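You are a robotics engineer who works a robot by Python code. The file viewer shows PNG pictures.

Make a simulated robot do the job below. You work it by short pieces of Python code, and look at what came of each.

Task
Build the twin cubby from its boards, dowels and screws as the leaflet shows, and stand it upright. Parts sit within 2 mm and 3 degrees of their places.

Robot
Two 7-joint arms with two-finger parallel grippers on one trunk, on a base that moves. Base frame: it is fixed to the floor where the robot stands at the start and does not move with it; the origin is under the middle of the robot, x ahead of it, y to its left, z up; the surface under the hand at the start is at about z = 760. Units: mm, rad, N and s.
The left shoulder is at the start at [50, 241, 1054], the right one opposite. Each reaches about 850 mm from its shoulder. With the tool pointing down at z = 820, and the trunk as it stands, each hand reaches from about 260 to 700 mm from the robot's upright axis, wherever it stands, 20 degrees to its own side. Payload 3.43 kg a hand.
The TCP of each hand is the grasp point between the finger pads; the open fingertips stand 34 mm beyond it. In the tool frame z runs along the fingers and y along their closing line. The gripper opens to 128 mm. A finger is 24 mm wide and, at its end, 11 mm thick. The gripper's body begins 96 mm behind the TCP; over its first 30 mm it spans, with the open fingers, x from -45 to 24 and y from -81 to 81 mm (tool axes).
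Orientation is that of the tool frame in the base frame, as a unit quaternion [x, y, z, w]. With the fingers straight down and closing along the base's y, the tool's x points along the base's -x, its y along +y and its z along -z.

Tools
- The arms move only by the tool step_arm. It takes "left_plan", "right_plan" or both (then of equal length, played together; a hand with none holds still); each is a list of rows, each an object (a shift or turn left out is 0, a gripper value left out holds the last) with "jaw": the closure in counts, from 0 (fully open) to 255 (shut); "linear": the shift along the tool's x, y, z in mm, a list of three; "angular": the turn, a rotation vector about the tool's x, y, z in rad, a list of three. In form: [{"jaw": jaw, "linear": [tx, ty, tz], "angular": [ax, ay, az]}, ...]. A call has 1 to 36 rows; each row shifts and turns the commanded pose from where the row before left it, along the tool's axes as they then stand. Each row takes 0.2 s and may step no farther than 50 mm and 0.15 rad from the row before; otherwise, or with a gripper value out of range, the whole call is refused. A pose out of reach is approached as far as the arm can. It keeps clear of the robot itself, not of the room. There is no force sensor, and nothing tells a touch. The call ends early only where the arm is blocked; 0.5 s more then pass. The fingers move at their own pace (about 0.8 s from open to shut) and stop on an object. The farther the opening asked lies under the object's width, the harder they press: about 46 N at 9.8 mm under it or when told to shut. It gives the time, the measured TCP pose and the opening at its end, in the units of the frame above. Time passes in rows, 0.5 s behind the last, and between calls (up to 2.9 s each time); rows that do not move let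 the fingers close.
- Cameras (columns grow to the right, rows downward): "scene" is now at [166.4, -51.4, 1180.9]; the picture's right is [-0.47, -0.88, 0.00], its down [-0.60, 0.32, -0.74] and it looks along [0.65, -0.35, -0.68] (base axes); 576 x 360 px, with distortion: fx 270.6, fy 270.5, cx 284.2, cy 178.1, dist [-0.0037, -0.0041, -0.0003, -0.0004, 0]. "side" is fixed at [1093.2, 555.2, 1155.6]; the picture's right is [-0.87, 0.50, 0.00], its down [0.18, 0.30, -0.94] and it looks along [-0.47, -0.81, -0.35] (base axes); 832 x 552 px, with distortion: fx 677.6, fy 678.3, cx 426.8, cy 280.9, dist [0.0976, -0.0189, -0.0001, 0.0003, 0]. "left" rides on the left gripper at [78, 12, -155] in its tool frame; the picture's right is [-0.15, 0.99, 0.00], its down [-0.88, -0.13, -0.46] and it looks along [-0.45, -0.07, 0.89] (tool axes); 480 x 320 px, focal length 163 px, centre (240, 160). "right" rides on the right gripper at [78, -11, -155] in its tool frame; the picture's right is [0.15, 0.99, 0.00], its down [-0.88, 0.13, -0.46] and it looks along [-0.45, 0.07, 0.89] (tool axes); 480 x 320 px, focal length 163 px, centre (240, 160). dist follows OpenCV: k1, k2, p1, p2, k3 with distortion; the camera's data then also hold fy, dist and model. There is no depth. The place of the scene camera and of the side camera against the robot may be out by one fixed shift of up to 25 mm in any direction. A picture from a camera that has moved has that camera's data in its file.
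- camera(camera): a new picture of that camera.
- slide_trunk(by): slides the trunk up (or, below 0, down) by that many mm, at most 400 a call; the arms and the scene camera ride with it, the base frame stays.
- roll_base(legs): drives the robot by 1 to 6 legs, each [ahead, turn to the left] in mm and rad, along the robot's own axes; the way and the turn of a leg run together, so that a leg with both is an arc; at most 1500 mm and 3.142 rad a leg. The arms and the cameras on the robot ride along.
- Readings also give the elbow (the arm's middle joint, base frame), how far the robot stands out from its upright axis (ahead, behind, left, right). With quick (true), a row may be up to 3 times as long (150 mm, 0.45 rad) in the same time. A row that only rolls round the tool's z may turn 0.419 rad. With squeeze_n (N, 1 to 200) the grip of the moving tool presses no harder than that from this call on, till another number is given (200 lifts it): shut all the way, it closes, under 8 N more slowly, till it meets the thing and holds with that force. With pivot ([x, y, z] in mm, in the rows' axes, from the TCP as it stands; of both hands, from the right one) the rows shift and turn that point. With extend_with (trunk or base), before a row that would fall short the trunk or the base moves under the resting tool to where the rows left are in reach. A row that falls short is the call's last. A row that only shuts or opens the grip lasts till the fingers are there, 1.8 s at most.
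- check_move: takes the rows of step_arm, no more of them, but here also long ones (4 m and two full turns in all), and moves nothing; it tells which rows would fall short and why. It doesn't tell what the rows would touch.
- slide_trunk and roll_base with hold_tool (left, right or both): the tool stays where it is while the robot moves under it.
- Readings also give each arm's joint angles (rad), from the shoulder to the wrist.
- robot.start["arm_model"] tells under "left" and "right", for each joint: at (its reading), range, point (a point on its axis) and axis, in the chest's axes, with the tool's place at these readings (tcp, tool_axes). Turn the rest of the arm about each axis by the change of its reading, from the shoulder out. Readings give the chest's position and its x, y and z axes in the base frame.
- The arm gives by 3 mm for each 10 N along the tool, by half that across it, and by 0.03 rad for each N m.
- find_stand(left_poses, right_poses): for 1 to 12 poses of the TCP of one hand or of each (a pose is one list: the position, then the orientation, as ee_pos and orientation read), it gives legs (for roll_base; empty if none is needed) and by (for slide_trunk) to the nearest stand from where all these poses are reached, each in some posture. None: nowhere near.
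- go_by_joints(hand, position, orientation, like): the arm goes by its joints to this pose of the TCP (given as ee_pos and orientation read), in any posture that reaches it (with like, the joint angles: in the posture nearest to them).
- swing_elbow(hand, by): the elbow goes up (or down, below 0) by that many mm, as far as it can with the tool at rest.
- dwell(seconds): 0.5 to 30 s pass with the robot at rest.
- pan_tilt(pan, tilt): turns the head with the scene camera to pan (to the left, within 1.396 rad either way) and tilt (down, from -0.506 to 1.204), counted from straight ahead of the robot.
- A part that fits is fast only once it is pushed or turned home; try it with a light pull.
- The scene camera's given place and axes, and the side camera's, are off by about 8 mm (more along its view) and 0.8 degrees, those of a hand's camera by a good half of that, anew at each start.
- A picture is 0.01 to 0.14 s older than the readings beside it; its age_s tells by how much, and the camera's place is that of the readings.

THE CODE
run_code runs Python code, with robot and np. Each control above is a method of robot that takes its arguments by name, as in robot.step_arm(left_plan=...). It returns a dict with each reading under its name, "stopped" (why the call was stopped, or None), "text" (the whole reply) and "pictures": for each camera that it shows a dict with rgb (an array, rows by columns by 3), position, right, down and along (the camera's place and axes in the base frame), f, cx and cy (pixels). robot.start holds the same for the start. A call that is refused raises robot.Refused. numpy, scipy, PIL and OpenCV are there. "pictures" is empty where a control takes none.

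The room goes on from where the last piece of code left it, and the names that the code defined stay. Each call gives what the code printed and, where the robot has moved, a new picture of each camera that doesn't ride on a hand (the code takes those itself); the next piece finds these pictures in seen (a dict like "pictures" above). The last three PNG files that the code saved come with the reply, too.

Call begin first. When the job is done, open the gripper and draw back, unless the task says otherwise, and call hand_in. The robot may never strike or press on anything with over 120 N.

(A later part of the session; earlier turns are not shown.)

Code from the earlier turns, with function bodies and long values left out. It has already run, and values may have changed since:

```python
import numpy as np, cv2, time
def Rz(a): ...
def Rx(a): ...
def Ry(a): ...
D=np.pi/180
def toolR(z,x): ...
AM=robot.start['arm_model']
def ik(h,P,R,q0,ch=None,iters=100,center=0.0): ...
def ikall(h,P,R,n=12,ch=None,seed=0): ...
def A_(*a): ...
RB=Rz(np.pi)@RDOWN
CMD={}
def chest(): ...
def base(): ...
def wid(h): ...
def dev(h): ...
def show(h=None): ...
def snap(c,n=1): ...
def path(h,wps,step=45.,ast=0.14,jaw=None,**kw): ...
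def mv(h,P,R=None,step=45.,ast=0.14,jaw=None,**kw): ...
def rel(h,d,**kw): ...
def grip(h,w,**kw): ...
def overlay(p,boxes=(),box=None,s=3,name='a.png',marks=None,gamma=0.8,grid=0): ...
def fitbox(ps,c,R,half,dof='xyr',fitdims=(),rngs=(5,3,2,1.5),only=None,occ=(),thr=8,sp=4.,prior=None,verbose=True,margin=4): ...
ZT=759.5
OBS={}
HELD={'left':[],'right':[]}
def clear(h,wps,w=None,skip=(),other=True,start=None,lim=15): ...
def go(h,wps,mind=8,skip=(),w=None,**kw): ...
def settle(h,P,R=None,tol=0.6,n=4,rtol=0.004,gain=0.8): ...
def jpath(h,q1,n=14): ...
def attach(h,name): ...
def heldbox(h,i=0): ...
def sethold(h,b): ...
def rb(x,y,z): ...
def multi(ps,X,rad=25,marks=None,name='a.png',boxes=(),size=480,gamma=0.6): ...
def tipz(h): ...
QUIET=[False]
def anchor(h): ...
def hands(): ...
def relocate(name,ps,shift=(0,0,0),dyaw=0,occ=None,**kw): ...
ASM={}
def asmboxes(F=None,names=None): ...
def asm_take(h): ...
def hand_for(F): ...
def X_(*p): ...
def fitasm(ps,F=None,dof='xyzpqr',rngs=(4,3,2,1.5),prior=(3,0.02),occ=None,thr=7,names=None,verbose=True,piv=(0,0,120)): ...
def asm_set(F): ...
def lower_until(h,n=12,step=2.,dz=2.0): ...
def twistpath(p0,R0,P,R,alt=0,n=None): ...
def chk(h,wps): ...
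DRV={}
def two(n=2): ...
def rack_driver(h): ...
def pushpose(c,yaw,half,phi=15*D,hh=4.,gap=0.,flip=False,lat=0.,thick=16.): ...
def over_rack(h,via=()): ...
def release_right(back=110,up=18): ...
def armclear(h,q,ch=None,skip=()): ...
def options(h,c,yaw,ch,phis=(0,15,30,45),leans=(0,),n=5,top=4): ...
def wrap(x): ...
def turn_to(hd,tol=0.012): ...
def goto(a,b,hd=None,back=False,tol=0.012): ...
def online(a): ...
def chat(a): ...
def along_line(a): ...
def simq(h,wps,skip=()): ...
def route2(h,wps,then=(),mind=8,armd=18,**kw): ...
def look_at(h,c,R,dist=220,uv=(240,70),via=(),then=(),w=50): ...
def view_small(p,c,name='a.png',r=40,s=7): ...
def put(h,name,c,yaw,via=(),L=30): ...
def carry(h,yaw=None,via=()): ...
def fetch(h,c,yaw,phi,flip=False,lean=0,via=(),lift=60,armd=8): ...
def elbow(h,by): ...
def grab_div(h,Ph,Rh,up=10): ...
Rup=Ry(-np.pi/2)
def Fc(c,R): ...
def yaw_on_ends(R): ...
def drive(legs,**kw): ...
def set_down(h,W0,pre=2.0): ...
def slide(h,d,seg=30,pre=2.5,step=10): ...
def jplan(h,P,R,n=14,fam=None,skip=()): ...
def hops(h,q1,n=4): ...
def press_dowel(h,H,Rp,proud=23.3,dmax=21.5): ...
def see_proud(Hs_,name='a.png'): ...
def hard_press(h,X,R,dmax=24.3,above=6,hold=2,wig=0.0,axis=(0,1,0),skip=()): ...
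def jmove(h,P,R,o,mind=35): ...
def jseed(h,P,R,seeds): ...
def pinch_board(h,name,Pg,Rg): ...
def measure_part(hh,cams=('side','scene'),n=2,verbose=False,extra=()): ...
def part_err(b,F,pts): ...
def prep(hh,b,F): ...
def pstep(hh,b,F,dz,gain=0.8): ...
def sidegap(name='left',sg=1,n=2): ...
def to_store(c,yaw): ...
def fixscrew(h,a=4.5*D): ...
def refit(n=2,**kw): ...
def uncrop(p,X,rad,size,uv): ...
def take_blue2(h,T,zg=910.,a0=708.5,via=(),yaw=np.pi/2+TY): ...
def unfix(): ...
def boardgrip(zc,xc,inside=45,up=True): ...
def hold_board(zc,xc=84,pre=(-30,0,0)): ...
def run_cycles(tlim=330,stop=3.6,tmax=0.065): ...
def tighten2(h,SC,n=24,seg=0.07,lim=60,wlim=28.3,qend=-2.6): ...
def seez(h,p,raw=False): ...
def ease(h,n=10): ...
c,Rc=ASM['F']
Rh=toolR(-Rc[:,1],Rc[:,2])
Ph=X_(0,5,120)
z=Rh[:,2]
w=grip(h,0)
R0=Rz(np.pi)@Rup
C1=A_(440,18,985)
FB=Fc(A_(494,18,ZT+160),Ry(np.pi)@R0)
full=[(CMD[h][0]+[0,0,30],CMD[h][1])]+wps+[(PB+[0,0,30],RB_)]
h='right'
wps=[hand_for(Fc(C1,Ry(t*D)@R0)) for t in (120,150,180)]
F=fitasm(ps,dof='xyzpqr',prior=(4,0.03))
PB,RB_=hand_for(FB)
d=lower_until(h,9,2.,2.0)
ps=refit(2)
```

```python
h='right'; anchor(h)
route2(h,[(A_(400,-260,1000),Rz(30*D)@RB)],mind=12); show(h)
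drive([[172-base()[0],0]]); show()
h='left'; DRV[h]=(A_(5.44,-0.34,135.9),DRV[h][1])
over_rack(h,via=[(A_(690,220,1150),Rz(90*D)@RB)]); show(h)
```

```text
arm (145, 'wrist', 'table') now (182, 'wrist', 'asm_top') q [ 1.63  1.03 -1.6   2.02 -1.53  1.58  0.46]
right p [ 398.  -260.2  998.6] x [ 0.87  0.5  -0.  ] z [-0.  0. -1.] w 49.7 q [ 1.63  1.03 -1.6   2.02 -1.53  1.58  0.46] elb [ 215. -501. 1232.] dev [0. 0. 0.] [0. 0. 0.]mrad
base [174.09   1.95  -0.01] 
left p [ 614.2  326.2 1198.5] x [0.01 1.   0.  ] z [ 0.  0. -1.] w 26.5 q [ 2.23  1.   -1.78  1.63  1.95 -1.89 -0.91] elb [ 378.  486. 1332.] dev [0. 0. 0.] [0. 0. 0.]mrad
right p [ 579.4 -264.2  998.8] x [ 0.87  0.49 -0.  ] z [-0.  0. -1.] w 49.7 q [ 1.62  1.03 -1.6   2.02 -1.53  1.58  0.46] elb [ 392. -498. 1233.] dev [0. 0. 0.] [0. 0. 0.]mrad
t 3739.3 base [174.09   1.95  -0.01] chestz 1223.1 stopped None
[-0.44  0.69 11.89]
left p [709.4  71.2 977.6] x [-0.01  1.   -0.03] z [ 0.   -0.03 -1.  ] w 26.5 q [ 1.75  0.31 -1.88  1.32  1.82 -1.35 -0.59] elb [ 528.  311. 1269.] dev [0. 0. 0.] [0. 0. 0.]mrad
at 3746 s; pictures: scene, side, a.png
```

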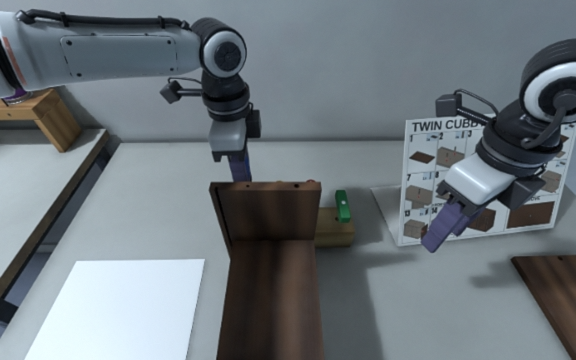

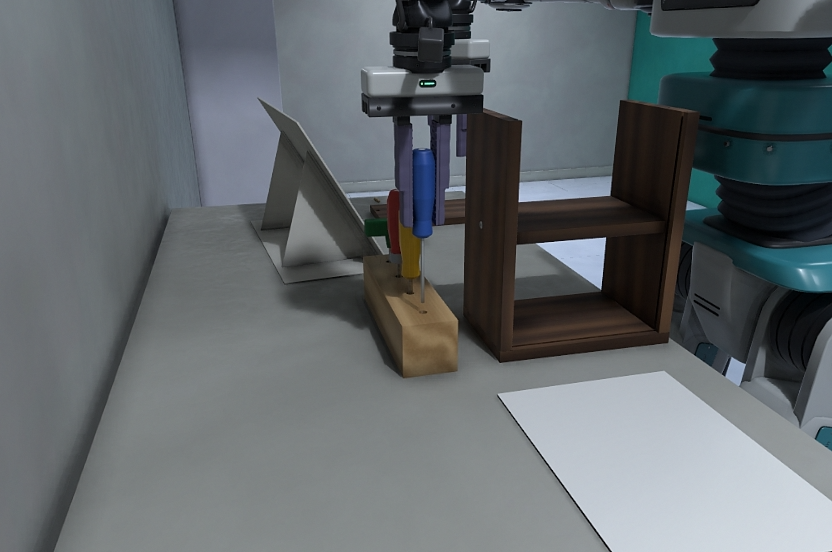

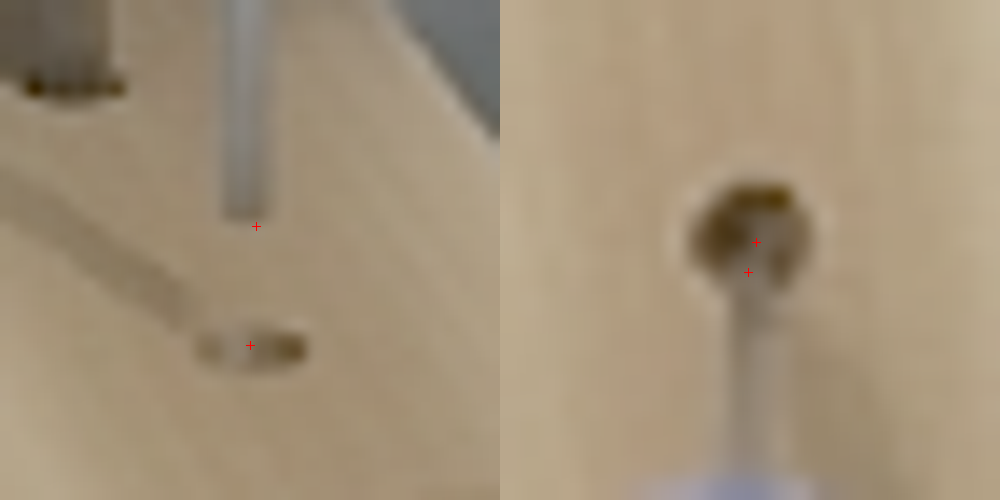

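```python
h='left'; rack_driver(h); show(h)
route2(h,[(A_(700,200,1060),Rz(90*D)@RB),(A_(560,330,1000),Rz(90*D)@RB)],mind=10)
ps=[snap('side',2),snap('scene',2)]
print(OBS['BACK'])
b=relocate('BACK',ps,rxy=9,ryaw=4*D)
b2=fitbox(ps,*b,dof='xyr',fitdims=(0,1),rngs=(2,1.5),occ=hands()); print(b2)
overlay(ps[0],[b],s=1.3,name='a.png')
```

```text
tip z 764.5956798057441
left p [ 710.3   73.6 1004.2] x [-0.02  1.   -0.04] z [-0.01 -0.04 -1.  ] w 56.5 q [ 1.77  0.32 -1.85  1.31  1.84 -1.39 -0.6 ] elb [ 523.  313. 1280.] dev [0. 0. 0.] [0. 0. 0.]mrad
arm (120, 'wrist', 'asm_bottom') now (203, 'upper', 'asm_top') q [ 1.95  1.28 -1.97  2.08  1.65 -1.48 -0.78]
(array([533.04, 324.21, 761.  ]), array([[-0.02, -1.  ,  0.  ],
       [ 1.  , -0.02,  0.  ],
       [ 0.  ,  0.  ,  1.  ]]), array([149.5, 109. ,   1.5]))
fitbox n 338 med 0.19 inl 0.82 dx [ 0.6  0.3 -0.1] sd [0.1 0.1 0.1]
BACK [533.6 324.5 761. ] yaw 91.0
fitbox n 338 med 0.14 inl 0.97 dx [-0.2  0.   0.  -0.2 -0.4] sd [0.1 0.1 0.1 0.1 0.1]
(array([533.43, 324.54, 761.  ]), array([[-0.02, -1.  ,  0.  ],
       [ 1.  , -0.02,  0.  ],
       [ 0.  ,  0.  ,  1.  ]]), array([149.27, 108.56,   1.5 ]))
at 3758 s; pictures: scene, side, a.png
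```

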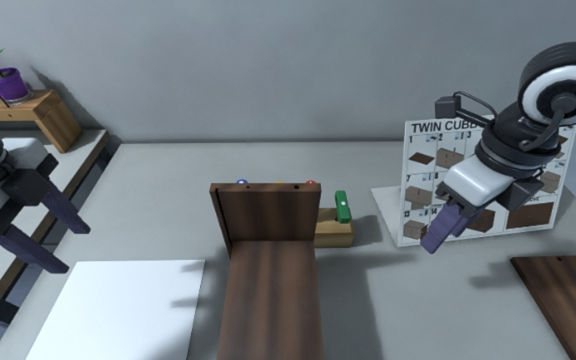

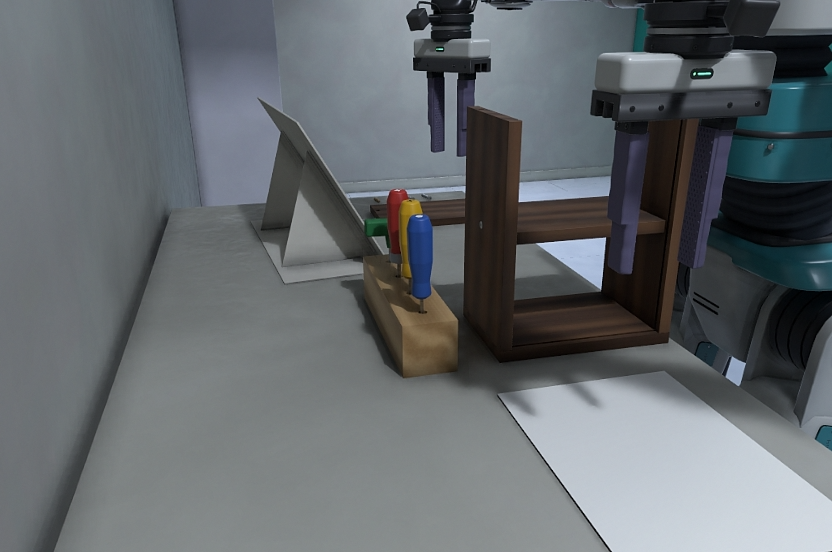

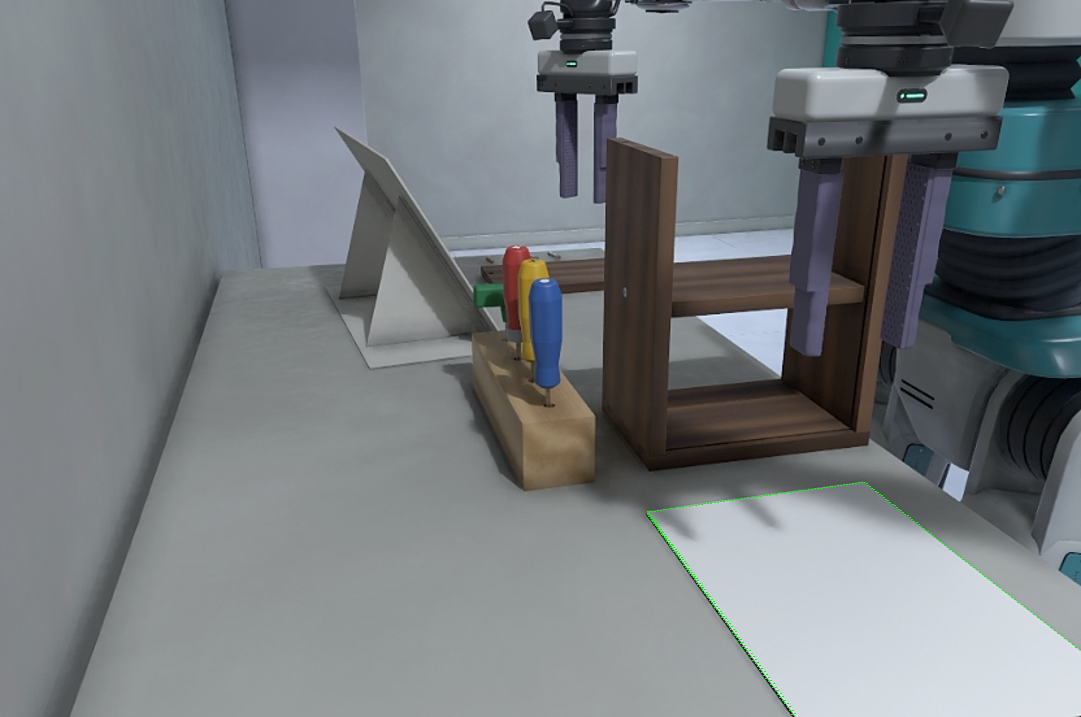

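```python
OBS['BACK']=(b2[0],b2[1],A_(149.3,108.6,1.5))
drive([[50-base()[0],0]]); h='left'; anchor(h); grip(h,110)
c,Rb,hf=OBS['BACK']; yw=np.arctan2(Rb[1,0],Rb[0,0])-np.pi/2; print(yw/D)
W0=pushpose(c,yw,hf[1],phi=12*D,hh=0.,gap=5,flip=True,thick=3.)
route2(h,[(W0[0]+[0,0,60],W0[1])],then=[W0,(W0[0]+[-155,0,0],W0[1])])
set_down(h,W0); show(h)
p=snap('side',2); multi([p,snap('left',2)],tipz(h),90,name='a.png',size=600)
```

```text
base [56.52  0.7  -0.01] 
1.0692137847502685
arm (160, 'wrist', 'BACK') now (178, 'wrist', 'asm_bottom') q [ 1.51  0.75 -1.95  1.24  1.56 -0.98  0.56]
down 1.1 [ 0.2 -1.6  6.9]
left p [653.2 325.5 796.4] x [-0.98 -0.02 -0.21] z [ 0.21  0.   -0.98] w 109.6 q [ 1.4   0.69 -1.98  1.12  1.56 -0.86  0.53] elb [ 359.  421. 1172.] dev [ 0.2 -1.6  6.9] [ 3. -6. -2.]mrad
at 3768 s; pictures: scene, side, a.png
```

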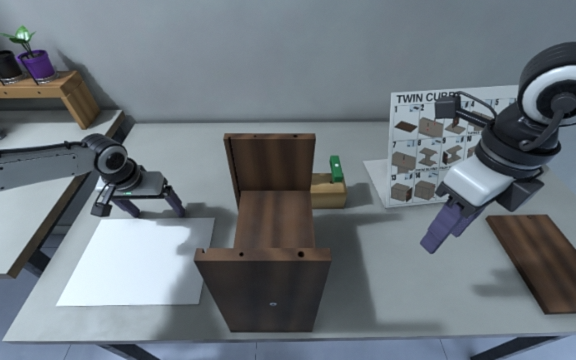

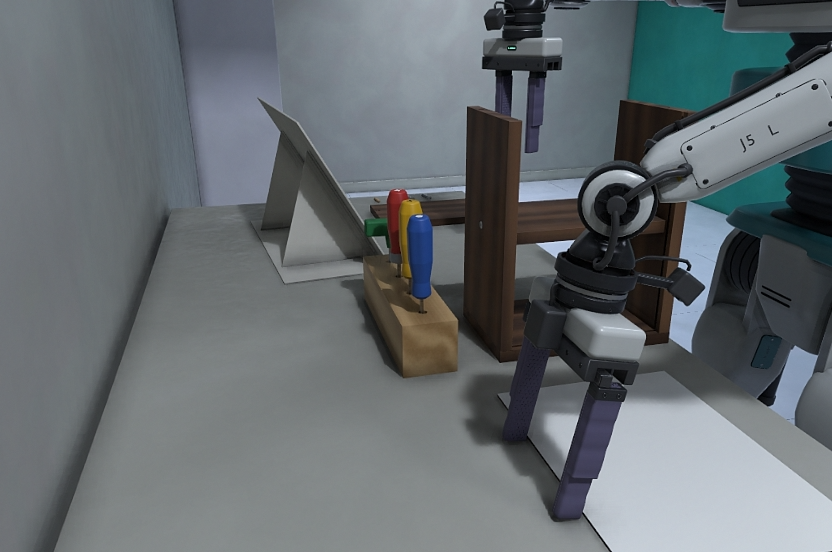

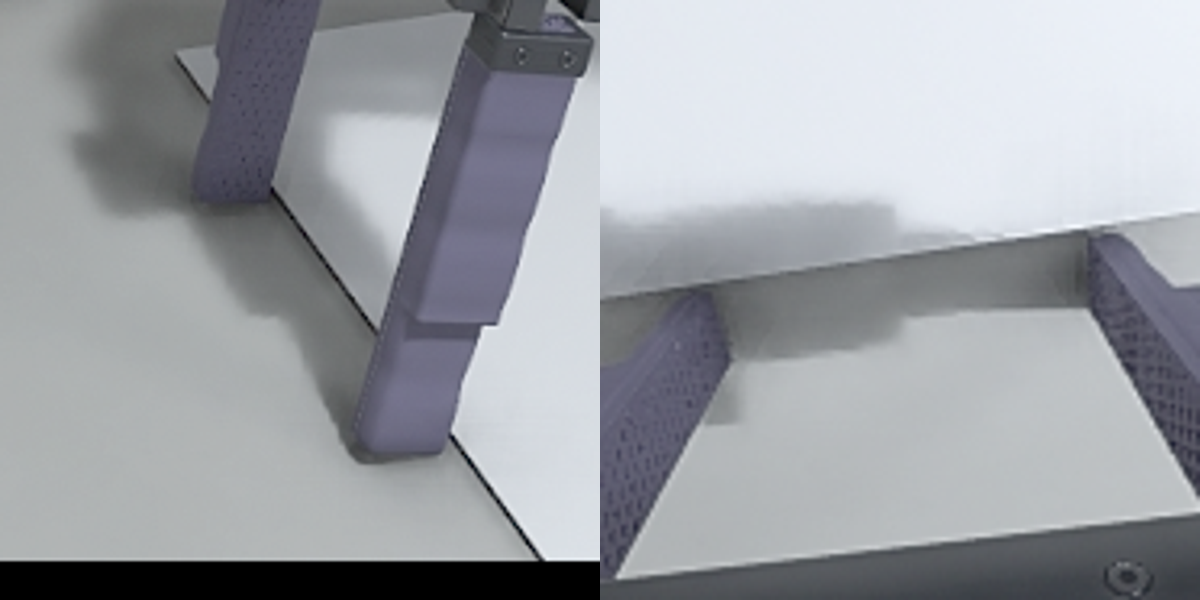

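```python
h='left'; rel(h,(0,0,3.5),step=3); QUIET[0]=True
slide(h,(-90,0,0),seg=22,pre=2.8)
ps=two(1); b=relocate('BACK',ps,shift=(-83,0,0),rxy=15,ryaw=5*D)
```

```text
[[0.4, 2.6], [0.8, 3.1], [-0.2, 1.9], [1.5, 4.1]] [-0.9 -0.8  4.1]
fitbox n 315 med 0.21 inl 0.90 dx [-1.  -0.1  1.6] sd [0.1 0.2 0.1]
BACK [446.5 324.4 761. ] yaw 91.0
at 3773 s; pictures: scene, side
```

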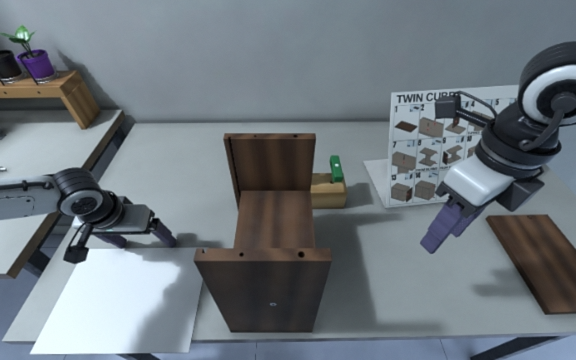

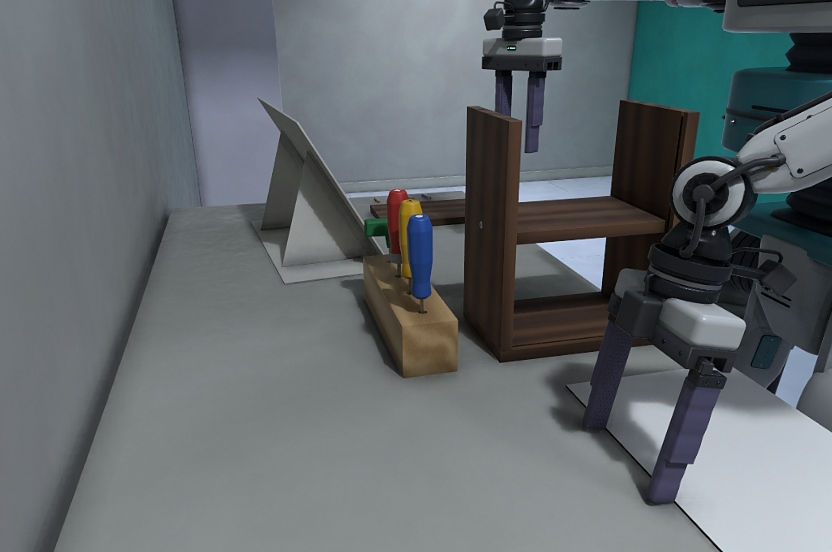

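```python
h='left'
slide(h,(-48,0,0),seg=24,pre=2.8); QUIET[0]=False
path(h,[(CMD[h][0]+[5,0,6],None),(CMD[h][0]+[8,0,140],None)],step=20); anchor(h)
ps=two(2); b=relocate('BACK',ps,shift=(-48,0,0),rxy=9,ryaw=4*D)
c,Rb,hf=b; v_=Rb[:,0]; u_=-Rb[:,1]; K0=c-u_*hf[1]-v_*hf[0]; print('corner',K0.round(1),u_.round(3),v_.round(3))
def pinchpose(ang=45*D,uu=22,vv=14):
    z=u_*np.cos(ang)+v_*np.sin(ang); x=u_*np.sin(ang)-v_*np.cos(ang); return K0+u_*uu+v_*vv,toolR(z,x)
Pg,Rg=pinchpose(); print(Pg,Rg.round(2))
# final pose of the panel in the piece
cF,RF=ASM['F']; Rpan=np.c_[RF[:,0],RF[:,2],-RF[:,1]]; print('det',np.linalg.det(Rpan),Rpan.round(2))
Tp=(Rg.T@(c-Pg),Rg.T@Rb)
def hand_panel(cc,RR): Rh=RR@Tp[1].T; return cc-Rh@Tp[0],Rh
PI,RI=hand_panel(X_(-144-149.3-15,-69.5,120),Rpan); PE,RE=hand_panel(X_(-12,-69.5,120),Rpan); print(PI,RI.round(2),PE)
_,Rc=chest(); rg=np.array(AM['left']['range'])
for ba,bb,cz in ((-200,-100,1100),(-150,-100,1100),(-200,-150,1100),(-200,-50,1100),(-150,-100,1000),(-150,-150,1200)):
    o=ikall('left',Pg,Rg,n=8,ch=(A_(ba,bb,cz),Rc)); print((ba,bb,cz),[(x[0].round(2).tolist(),round(x[2],2),x[3].round(0).tolist()) for x in o[:2]])
for ba,bb in ((-150,-100),(-100,-100),(-50,-100),(-100,-150)):
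  for P_,R_ in ((PI,RI),(PE,RE)):
    o=ikall('left',P_,R_,n=8,ch=(A_(ba,bb,1220),Rc)); print((ba,bb),[(x[0].round(2).tolist(),round(x[2],2),x[3].round(0).tolist()) for x in o[:2]])
```

```text
[[1.1, 2.9], [1.8, 3.6]] [-0.8 -3.9  3.6]
fitbox n 288 med 0.27 inl 0.75 dx [-1.3  0.8  0.2] sd [0.1 0.1 0.1]
BACK [397.2 322.2 761. ] yaw 91.1
corner [291.5 170.9 761. ] [ 1.    0.02 -0.  ] [-0.02  1.    0.  ]
[313.19 185.3  761.  ] [[ 0.72  0.    0.69]
 [-0.69  0.    0.72]
 [-0.   -1.    0.  ]]
det 1.0000000000000004 [[ 0. -1. -0.]
 [ 0. -0.  1.]
 [-1. -0.  0.]]
[ 408.24   87.5  1363.  ] [[ 0.71  0.    0.71]
 [-0.   -1.    0.  ]
 [ 0.71 -0.   -0.71]] [ 408.24   87.79 1066.7 ]
(-200, -100, 1100) [([0.03, 0.04, -0.44, 1.53, 1.61, 1.25, 0.03], np.float64(0.44), [-121.0, 144.0, 791.0]), ([0.47, 0.44, -1.21, 1.53, -0.9, -1.82, -2.9], np.float64(0.1), [-10.0, 256.0, 846.0])]
(-150, -100, 1100) [([-0.1, 0.11, -0.51, 1.68, 1.61, 1.33, 0.03], np.float64(0.51), [-110.0, 165.0, 791.0])]
(-200, -150, 1100) [([-0.02, 0.07, -0.3, 1.58, 1.61, 1.12, 0.03], np.float64(0.47), [-136.0, 106.0, 790.0]), ([0.5, 0.59, -1.26, 1.58, -0.81, -1.8, -2.82], np.float64(0.18), [-12.0, 245.0, 867.0])]
(-200, -50, 1100) [([0.11, 0.01, -0.6, 1.45, 1.64, 1.41, 0.04], np.float64(0.42), [-98.0, 183.0, 794.0]), ([0.44, 0.29, -1.16, 1.45, -1.0, -1.83, -2.96], np.float64(0.04), [-10.0, 260.0, 830.0])]
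(-150, -100, 1000) [([-0.08, 0.1, -0.49, 1.99, 1.69, 1.34, -0.31], np.float64(0.5), [-104.0, 161.0, 690.0]), ([-0.07, 0.11, -0.51, 1.99, -1.44, -1.36, 2.83], np.float64(0.17), [-101.0, 166.0, 690.0])]
(-150, -150, 1200) [([-0.11, 0.02, -0.27, 1.3, 1.37, 1.12, 0.42], np.float64(0.42), [-111.0, 92.0, 890.0]), ([0.17, 0.4, -0.98, 1.3, -1.14, -1.61, -2.67], np.float64(0.34), [-35.0, 196.0, 915.0])]
(-150, -100) [([2.32, 0.66, -1.58, 1.56, -1.6, 1.54, 0.91], np.float64(0.47), [93.0, 312.0, 1395.0]), ([2.29, 0.66, -1.55, 1.56, 1.52, -1.56, -2.23], np.float64(0.45), [97.0, 312.0, 1391.0])]
(-150, -100) [([1.31, 0.84, -1.22, 2.08, 0.77, -1.49, -1.98], np.float64(0.43), [121.0, 356.0, 1170.0]), ([1.41, 0.86, -1.34, 2.08, -2.34, 1.44, 1.21], np.float64(0.43), [121.0, 360.0, 1190.0])]
(-100, -100) [([2.38, 0.73, -1.56, 1.73, -1.55, 1.6, 1.01], np.float64(0.4), [123.0, 330.0, 1397.0]), ([2.36, 0.73, -1.53, 1.73, 1.57, -1.62, -2.14], np.float64(0.38), [127.0, 330.0, 1394.0])]
(-100, -100) [([1.42, 0.92, -1.35, 2.27, -2.34, 1.51, 1.32], np.float64(0.24), [157.0, 373.0, 1193.0]), ([1.59, 0.93, -1.54, 2.27, 0.84, -1.43, -1.75], np.float64(0.24), [155.0, 376.0, 1225.0])]
(-50, -100) [([2.44, 0.78, -1.52, 1.87, -1.48, 1.67, 1.1], np.float64(0.34), [154.0, 344.0, 1400.0]), ([2.42, 0.78, -1.49, 1.87, 1.65, -1.68, -2.04], np.float64(0.32), [158.0, 344.0, 1397.0])]
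(-50, -100) [([1.44, 0.97, -1.38, 2.45, -2.33, 1.59, 1.43], np.float64(0.07), [196.0, 383.0, 1200.0]), ([1.62, 0.98, -1.56, 2.45, 0.84, -1.52, -1.64], np.float64(0.07), [194.0, 385.0, 1229.0])]
(-100, -150) [([2.36, 0.85, -1.53, 1.74, -1.57, 1.62, 0.9], np.float64(0.39), [109.0, 309.0, 1376.0]), ([2.34, 0.85, -1.5, 1.74, 1.56, -1.63, -2.25], np.float64(0.37), [111.0, 309.0, 1373.0])]
(-100, -150) [([1.14, 1.05, -1.03, 2.29, 0.8, -1.49, -2.03], np.float64(0.23), [113.0, 349.0, 1158.0]), ([1.19, 1.06, -1.09, 2.29, -2.33, 1.47, 1.14], np.float64(0.23), [113.0, 351.0, 1167.0])]
at 3777 s; pictures: scene, side
```

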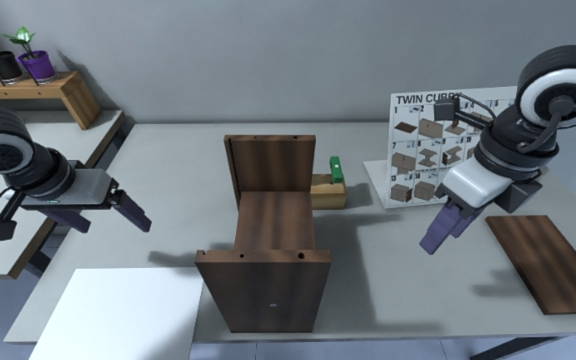

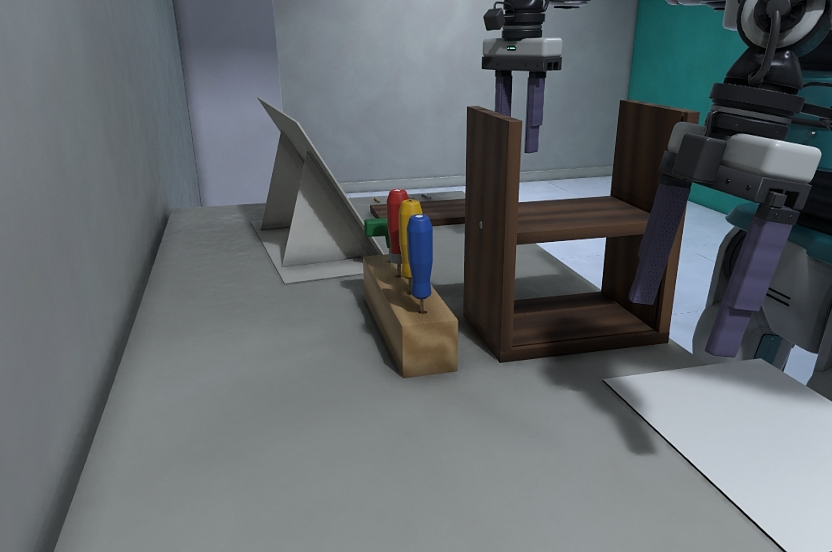

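```python
anchor('left'); anchor('right')
route2('left',[(rb(380,330,1150),Rz(120*D)@RB)],mind=15)
route2('right',[(rb(380,-300,1150),Rz(30*D)@RB)],mind=15)
goto(-170,-130,0.,back=True); show()
ps=refit(1); b=relocate('BACK',two(2),rxy=6,ryaw=2*D)
```

```text
arm (212, 'wrist', 'asm_top') now (285, 'upper', 'asm_top') q [ 2.22  1.19 -1.78  1.94  1.94 -1.85 -0.26]
arm (229, 'wrist', 'asm_top') now (308, 'upper', 'asm_top') q [ 1.86  1.1  -1.39  1.96 -1.26  1.92  0.39]
base [57.63 -1.69  0.51] 
base [58.24  0.16  0.52] 
base [-165.75 -128.92    0.52] 
base [-170.87 -129.57   -0.01] 
base [-165.76 -126.01    0.  ] 
left p [ 209.3  207.1 1148.4] x [-0.51  0.86 -0.  ] z [ 0. -0. -1.] w 109.6 q [ 2.2   1.2  -1.79  1.96  1.92 -1.83 -0.26] elb [  -9.  396. 1299.] dev [0. 0. 0.] [0. 0. 0.]mrad
right p [ 217.8 -425.5 1148.2] x [ 0.86  0.51 -0.  ] z [-0.  0. -1.] w 49.7 q [ 1.86  1.1  -1.39  1.96 -1.26  1.92  0.39] elb [  33. -639. 1275.] dev [0. 0. 0.] [0. 0. 0.]mrad
t 3788.4 base [-165.76 -126.01    0.  ] chestz 1227.3 stopped None
fitasm n [512, 452] med 0.15 inl 0.93 dx [ 0.1  0.   0.1  0.  -0.  -0. ]
centre [494.9  18.5 919.4] tilt [0. 0.]
fitbox n 396 med 0.39 inl 0.75 dx [0.3 0.2 0.1] sd [0.1 0.2 0.1]
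BACK [397.5 322.4 761. ] yaw 91.1
at 3788 s; pictures: scene, side
```

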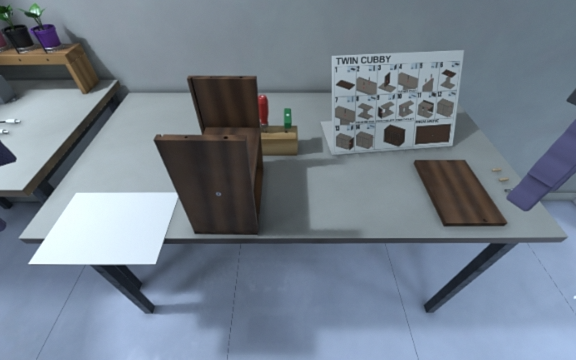

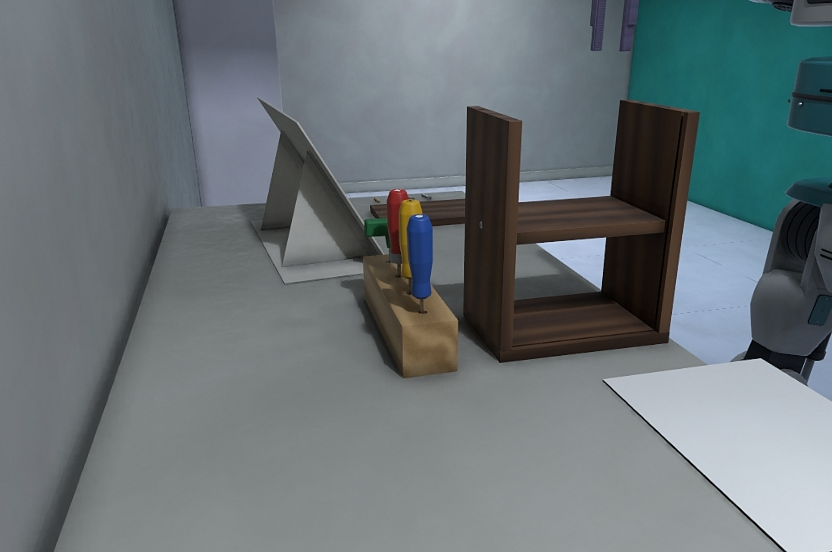

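```python
h='left'; anchor(h); grip(h,40)
c,Rb,hf=OBS['BACK']; v_=Rb[:,0]; u_=-Rb[:,1]; K0=c-u_*hf[1]-v_*hf[0]
cF,RF=ASM['F']; Rpan=np.c_[RF[:,0],RF[:,2],-RF[:,1]]
for fl in (0,1):
    Pg,Rg=pinchpose(); Rg=Rg@Rz(np.pi*fl); Tp=(Rg.T@(c-Pg),Rg.T@Rb)
    PI,RI=hand_panel(X_(-144-149.3-25,-69.5,120),Rpan); PE,RE=hand_panel(X_(-12,-69.5,120),Rpan)
    Ppre=Pg-Rg[:,2]*65
    after=[(Pg,Rg),(Pg+[0,0,120],Rg),(A_(320,200,1100),Rg),(A_(350,200,1250),Rx(-45*D)@Rg),(PI+[0,100,0],RI),(PI,RI),(PE,RE)]
    p0,R0=CMD[h]
    for alt in (0,1):
        w=twistpath(p0,R0,Ppre+[0,0,150],Rg,alt=alt)+[(Ppre,Rg)]
        print(fl,alt,chk(h,w)[:200],'|',chk(h,w+after)[:260],clear(h,w,lim=20))
```

```text
0 0 left hand would fall short: row 21, 22, 23, 24 (row 21: joint 3, 6 at its end (1 is at the shoulder); short by 9.0 mm and 0.122 rad; the last pose is in reach with the trunk moved by -100.0 mm; with e | left hand would fall short: row 11, 12, 13, 14, 15, 16, 17, 18 (row 11: joint 3, 6 at its end (1 is at the shoulder); short by 20.0 mm and 0.262 rad; another posture of the arm reaches the last pose; with extend_with the robot looks for a place from which the  {'BACK': (7.9, 'tip+', 6)}
0 1 left hand would fall short: row 19, 20, 21, 22, 23, 24, 25, 26, 27, 28, 29, 30, 31, 32 (row 19: joint 6, 7 at its end (1 is at the shoulder); short by 4.0 mm and 0.07 rad; the last pose is in reach wi | left hand would fall short: row 10, 11, 12, 13, 14, 15, 16, 17, 18, 19, 20, 21, 22, 23, 24, 25, 26, 27, 28, 29, 30 (row 10: joint 6, 7 at its end (1 is at the shoulder); short by 13.0 mm and 0.209 rad; another posture of the arm reaches the last pose; with ext {'BACK': (7.9, 'tip+', 7)}
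1 0 left hand would fall short: row 11, 12, 13, 14 (row 11: joint 3, 6 at its end (1 is at the shoulder); short by 21.0 mm and 0.14 rad; another posture of the arm reaches the last pose; with extend_with  | left hand would fall short: row 6, 7, 8, 9, 10, 11, 12 (row 6: joint 3, 6 at its end (1 is at the shoulder); short by 42.0 mm and 0.279 rad; another posture of the arm reaches the last pose; with extend_with the robot looks for a place from which the rows are  {'BACK': (7.9, 'tip-', 3)}
1 1 left hand would fall short: row 16, 17, 18, 19, 20, 21, 22, 23, 24 (row 16: joint 3, 7 at its end (1 is at the shoulder); short by 11.0 mm and 0.262 rad; another posture of the arm reaches the last po | left hand would fall short: row 8, 9, 10, 11, 12, 13, 14, 15, 16, 17, 18, 19 (row 8: joint 3, 7 at its end (1 is at the shoulder); short by 11.0 mm and 0.262 rad; another posture of the arm reaches the last pose; with extend_with the robot looks for a place fr {'BACK': (7.9, 'tip-', 11)}
at 3790 s; pictures: scene, side
```

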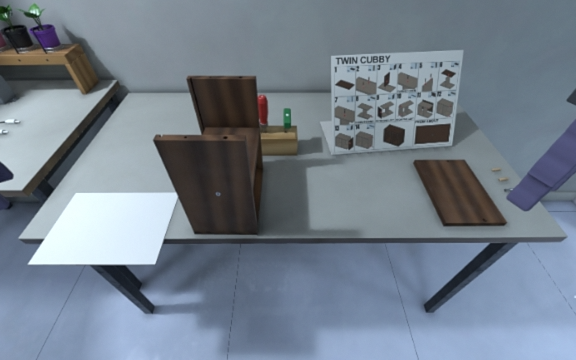

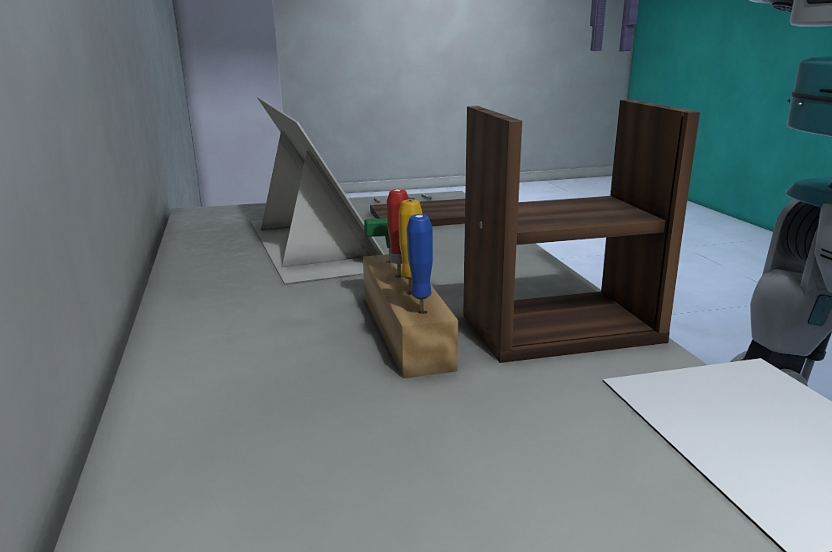

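```python
h='left'; fl=1
Pg,Rg=pinchpose(); Rg=Rg@Rz(np.pi*fl); Tp=(Rg.T@(c-Pg),Rg.T@Rb)
Ppre=Pg-Rg[:,2]*75+[0,40,90]
o=jseed(h,Ppre,Rg,[[0.17,0.4,-0.98,1.3,-1.14,-1.61,0.47],[0.3,0.6,-1.1,1.5,-0.9,-1.7,0.3],[0.0,0.3,-0.6,1.5,-1.3,-1.4,0.3]])
for oo in o:
    q=oo[0]; print(q.round(2),'elb',ik(h,Ppre,Rg,q)[3].round(0)); print([w[0].round(0).tolist() for w in jpath(h,q,5)])
    q2,e,m,el=ik(h,Pg,Rg,q); print(' pinch',q2.round(2),round(e,1),round(m,2),el.round(0))
```

```text
[ 0.11  0.44 -1.01  1.63 -1.19 -1.75  0.25] 0.25 (8.6, 'asm_top') (28, 'wrist', 'asm_top') zmin 851
[ 0.24  0.5  -1.19  1.63 -1.06 -1.87  0.31] 0.14 (22.7, 'asm_top') (37, 'wrist', 'asm_top') zmin 851
[-0.09  0.28 -0.7   1.63 -1.43 -1.51  0.19] 0.5 (-7.9, 'asm_top') (16, 'wrist', 'asm_top') zmin 851
[ 0.11  0.44 -1.01  1.63 -1.19 -1.75  0.25] elb [-73. 231. 943.]
[[307.0, 252.0, 1077.0], [375.0, 257.0, 1009.0], [395.0, 233.0, 941.0], [354.0, 202.0, 884.0], [262.0, 171.0, 851.0]]
 pinch [ 0.24  0.27 -1.01  1.07 -1.16 -1.57  0.56] 0.0 0.44 [-32. 179. 935.]
[ 0.24  0.5  -1.19  1.63 -1.06 -1.87  0.31] elb [-42. 246. 956.]
[[296.0, 260.0, 1075.0], [356.0, 277.0, 1008.0], [376.0, 258.0, 942.0], [344.0, 218.0, 885.0], [262.0, 171.0, 851.0]]
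 pinch [ 0.32  0.31 -1.18  1.07 -1.01 -1.65  0.6 ] 0.0 0.36 [-13. 190. 944.]
[-0.09  0.28 -0.7   1.63 -1.43 -1.51  0.19] elb [-127.  187.  926.]
[[330.0, 230.0, 1083.0], [412.0, 207.0, 1019.0], [430.0, 174.0, 952.0], [376.0, 166.0, 892.0], [262.0, 171.0, 851.0]]
 pinch [ 0.12  0.16 -0.7   1.07 -1.43 -1.41  0.51] 0.0 0.56 [-64. 151. 923.]
at 3790 s; pictures: none, as the robot has not moved
```

```python
h='left'; b0=base(); drive([[-170,0]]); b1=base(); sh=A_(b1[0]-b0[0],b1[1]-b0[1],0)
o=jseed(h,Ppre+sh+[-10,0,10],Rg,[[0.11,0.44,-1.01,1.63,-1.19,-1.7,0.25],[0.0,0.36,-0.85,1.63,-1.3,-1.6,0.22]])
jmove(h,Ppre+sh+[-10,0,10],Rg,o[::-1]); drive([[-166-base()[0],0]]); show()
ps=two(2); b=relocate('BACK',ps,rxy=6,ryaw=2*D)
c,Rb,hf=OBS['BACK']; v_=Rb[:,0]; u_=-Rb[:,1]; K0=c-u_*hf[1]-v_*hf[0]
Pg,Rg=pinchpose(); Rg=Rg@Rz(np.pi*fl); Tp=(Rg.T@(c-Pg),Rg.T@Rb)
PI,RI=hand_panel(X_(-144-149.3-25,-69.5,120),Rpan); PE,RE=hand_panel(X_(-12,-69.5,120),Rpan)
app=[(Pg-Rg[:,2]*90+[0,0,80],Rg),(Pg-Rg[:,2]*80,Rg)]
after=[(Pg,Rg),(Pg+[0,0,120],Rg),(A_(320,200,1100),Rg),(A_(350,200,1250),Rx(-45*D)@Rg),(PI+[0,100,0],RI),(PI,RI),(PE,RE)]
print(chk(h,app+after[:1])); print(chk(h,app+after)); print(clear(h,app+after[:1],lim=25))
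```

```text
base [-340.02 -129.89   -0.  ] 
[ 0.08  0.45 -1.    1.69 -1.21 -1.77  0.21] 0.24 (125.7, 'BACK') (203, 'wrist', 'asm_top') zmin 861
[-0.02  0.38 -0.85  1.69 -1.33 -1.65  0.18] 0.36 (119.2, 'BACK') (197, 'wrist', 'asm_top') zmin 861
left p [ 77.1 167.3 860.9] x [-0.72  0.69 -0.  ] z [0.69 0.72 0.  ] w 39.6 q [-0.04  0.37 -0.83  1.7  -1.34 -1.63  0.18] elb [-289.  209.  931.] dev [0. 0. 0.] [0. 0. 0.]mrad
base [-167.34 -131.36    0.  ] 
left p [248.6 166.  860.9] x [-0.72  0.69 -0.  ] z [0.69 0.72 0.  ] w 39.6 q [-0.04  0.37 -0.83  1.7  -1.34 -1.63  0.18] elb [-113.  210.  932.] dev [0. 0. 0.] [0. 0. 0.]mrad
right p [ 212.8 -424.6 1147.2] x [ 0.86  0.51 -0.  ] z [-0.  0. -1.] w 49.7 q [ 1.86  1.1  -1.4   1.96 -1.26  1.92  0.39] elb [  30. -638. 1277.] dev [0. 0. 0.] [0. 0. 0.]mrad
t 3799.2 base [-167.34 -131.36    0.  ] chestz 1226.9 stopped None
fitbox n 384 med 0.38 inl 0.79 dx [-0.1  0.2 -0.1] sd [0.2 0.2 0.1]
BACK [397.4 322.7 761. ] yaw 91.1
every row is in reach
left hand would fall short: row 23, 24, 25, 26, 27, 28, 29 (row 23: the arm would meet the robot's body; short by 21.0 mm and 0.122 rad; another posture of the arm reaches the last pose; with extend_with the robot looks for a place from which the rows are in reach)
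{'BACK': (18.3, 'tip+', 2), 'table': (14.4, 'tip-', 2)}
at 3799 s; pictures: scene, side
```

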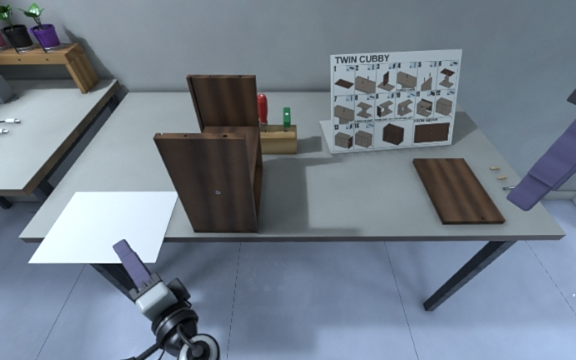

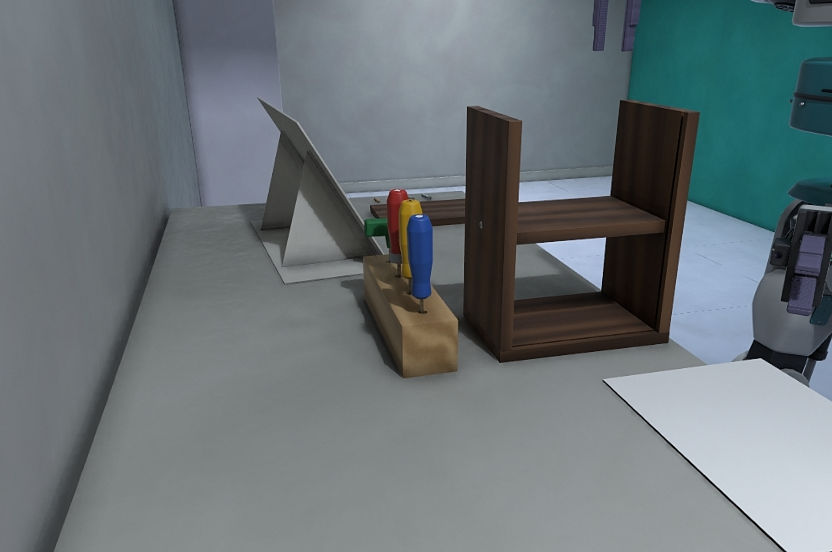

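```python
h='left'
def Rt_(t): return Rx(-t*D)@Rg
V={'a':[(A_(330,300,1000),Rg),(A_(380,330,1150),Rt_(45)),(A_(400,250,1300),Rt_(90)),(PI+[0,60,0],RI)],
'b':[(A_(330,260,950),Rg),(A_(380,260,1060),Rt_(45)),(A_(400,220,1150),Rt_(90)),(PI+[0,100,0],RI)],
'c':[(A_(350,350,950),Rg),(A_(400,350,1060),Rt_(45)),(A_(400,300,1150),Rt_(90)),(PI+[0,100,0],RI)],
'd':[(A_(350,230,900),Rt_(15)),(A_(400,240,1020),Rt_(45)),(A_(400,200,1100),Rt_(90)),(PI+[0,100,0],RI)]}
HELD[h]=[(Tp[0],Tp[1],hf)]
for k,v in V.items():
    w=app+after[:2]+v+[(PI,RI),(PE,RE)]
    print(k,chk(h,w)[:200],clear(h,v+[(PI,RI)],start=after[1],skip=('BACK',),lim=60))
HELD[h]=[]
```

```text
a every row is in reach {'asm_bottom': (25.0, 'held', 4), 'asm_top': (25.0, 'held', 4)}
b every row is in reach {'asm_bottom': (25.0, 'held', 4), 'asm_top': (25.0, 'held', 4)}
c every row is in reach {'asm_bottom': (25.0, 'held', 4), 'asm_top': (25.0, 'held', 4)}
d every row is in reach {'asm_top': (25.0, 'held', 4), 'table': (33.7, 'held', 2), 'asm_bottom': (25.0, 'held', 4)}
at 3799 s; pictures: scene, side
```

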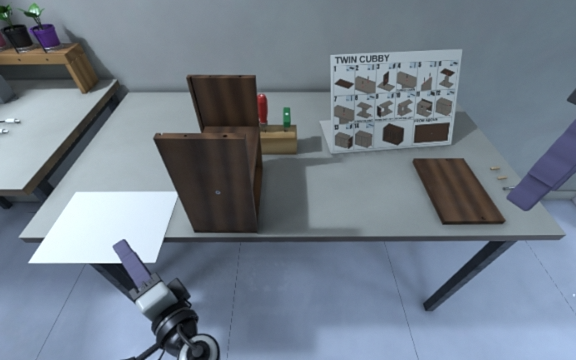

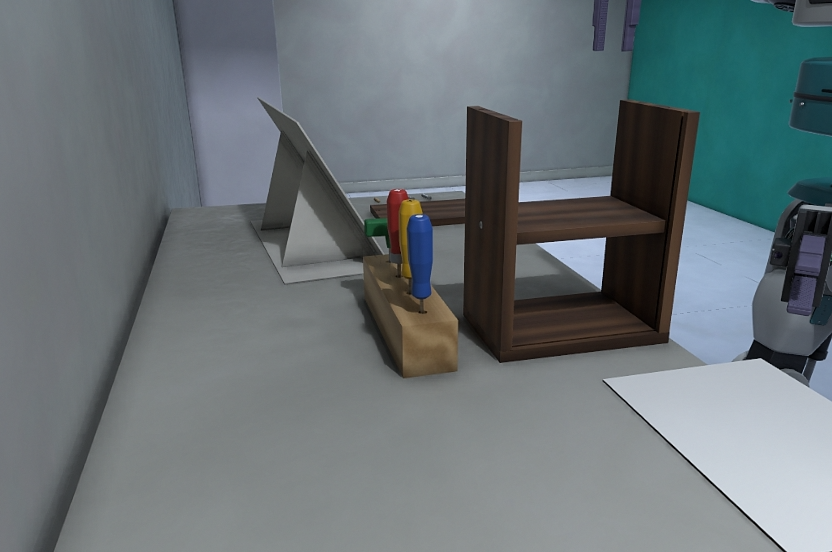

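```python
h='left'; anchor(h)
go(h,app,mind=8,step=25); settle(h,*app[1],tol=1.0,n=3); anchor(h)
go(h,[(Pg-Rg[:,2]*5+[0,0,0.7],Rg)],mind=6,step=15); settle(h,Pg+[0,0,0.7],Rg,tol=0.7,n=4,gain=0.7); anchor(h); show(h)
ps=[snap('side',2),snap('scene',2),snap('left',2)]
multi(ps,Pg,60,name='a.png',size=600,marks=[Pg],boxes=[OBS['BACK']])
```

```text
left p [313.  185.6 760.5] x [-0.72  0.69  0.  ] z [ 0.69  0.72 -0.  ] w 39.6 q [ 0.16  0.2  -0.8   1.06 -1.33 -1.46  0.52] elb [-56. 160. 926.] dev [0. 0. 0.] [0. 0. 0.]mrad
at 3806 s; pictures: scene, side, a.png
```

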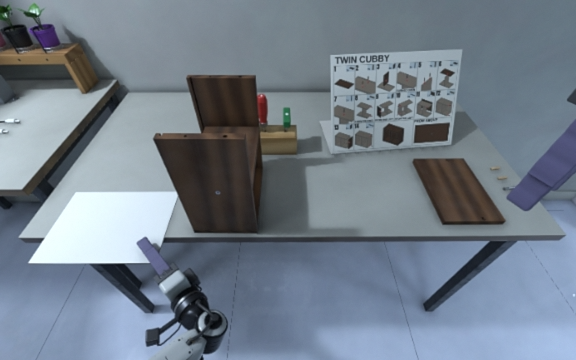

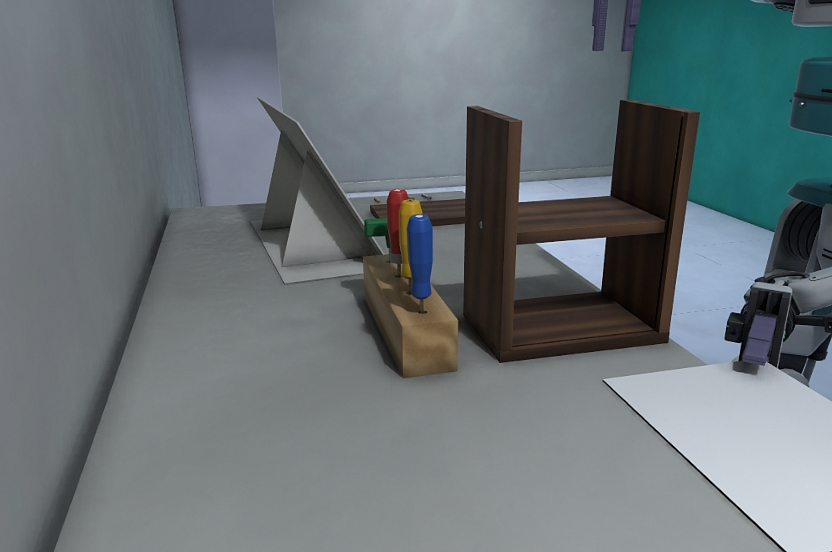

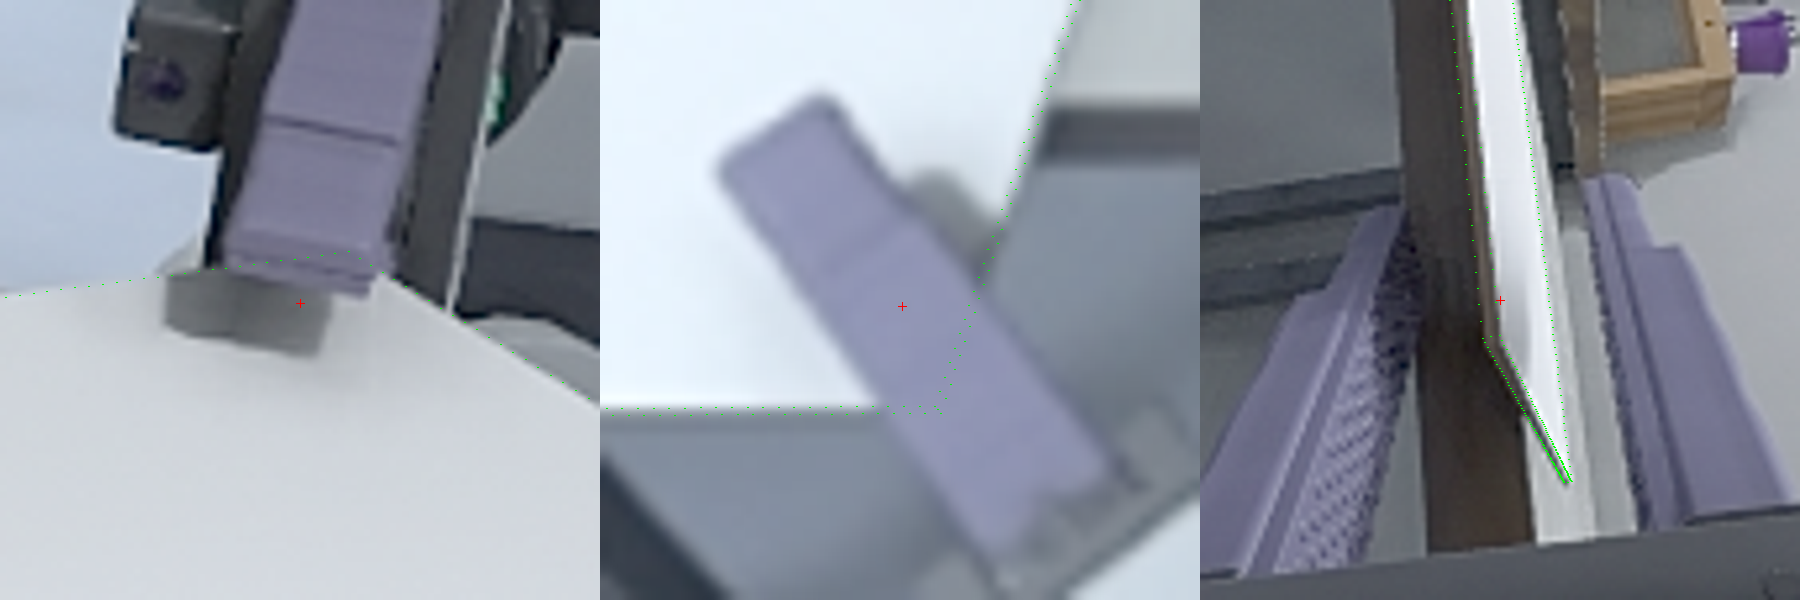

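```python
h='left'; w=grip(h,0); print('w',w,dev(h)); attach(h,'BACK'); anchor(h)
rel(h,(0,0,20),step=6); rel(h,(0,0,40),step=15); print(wid(h))
ps=two(2); b=fitbox(ps,*heldbox(h),dof='xyzpqr',occ=hands()+asmboxes(),prior=(4,0.05),rngs=(5,3,2,1.5)); sethold(h,b)
overlay(ps[0],[b],s=1.3,name='a.png'); show(h)
```

```text
w 2.7 (array([ 0.4, -0.3,  1.8]), array([-0., -0.,  0.]))
2.4
fitbox n 379 med 0.15 inl 0.92 dx [ 1.2 -0.1  0.8 -0.  -0.2  0. ] sd [0.1 0.2 0.1 0.1 0.1 0.1]
left p [312.8 185.4 820.7] x [-0.72  0.69 -0.01] z [ 0.69  0.72 -0.  ] w 2.4 q [ 0.12  0.3  -0.79  1.38 -1.28 -1.5   0.32] elb [-70. 190. 931.] dev [-0.6  0.1 -1.6] [-6. -6. -2.]mrad
at 3809 s; pictures: scene, side, a.png
```

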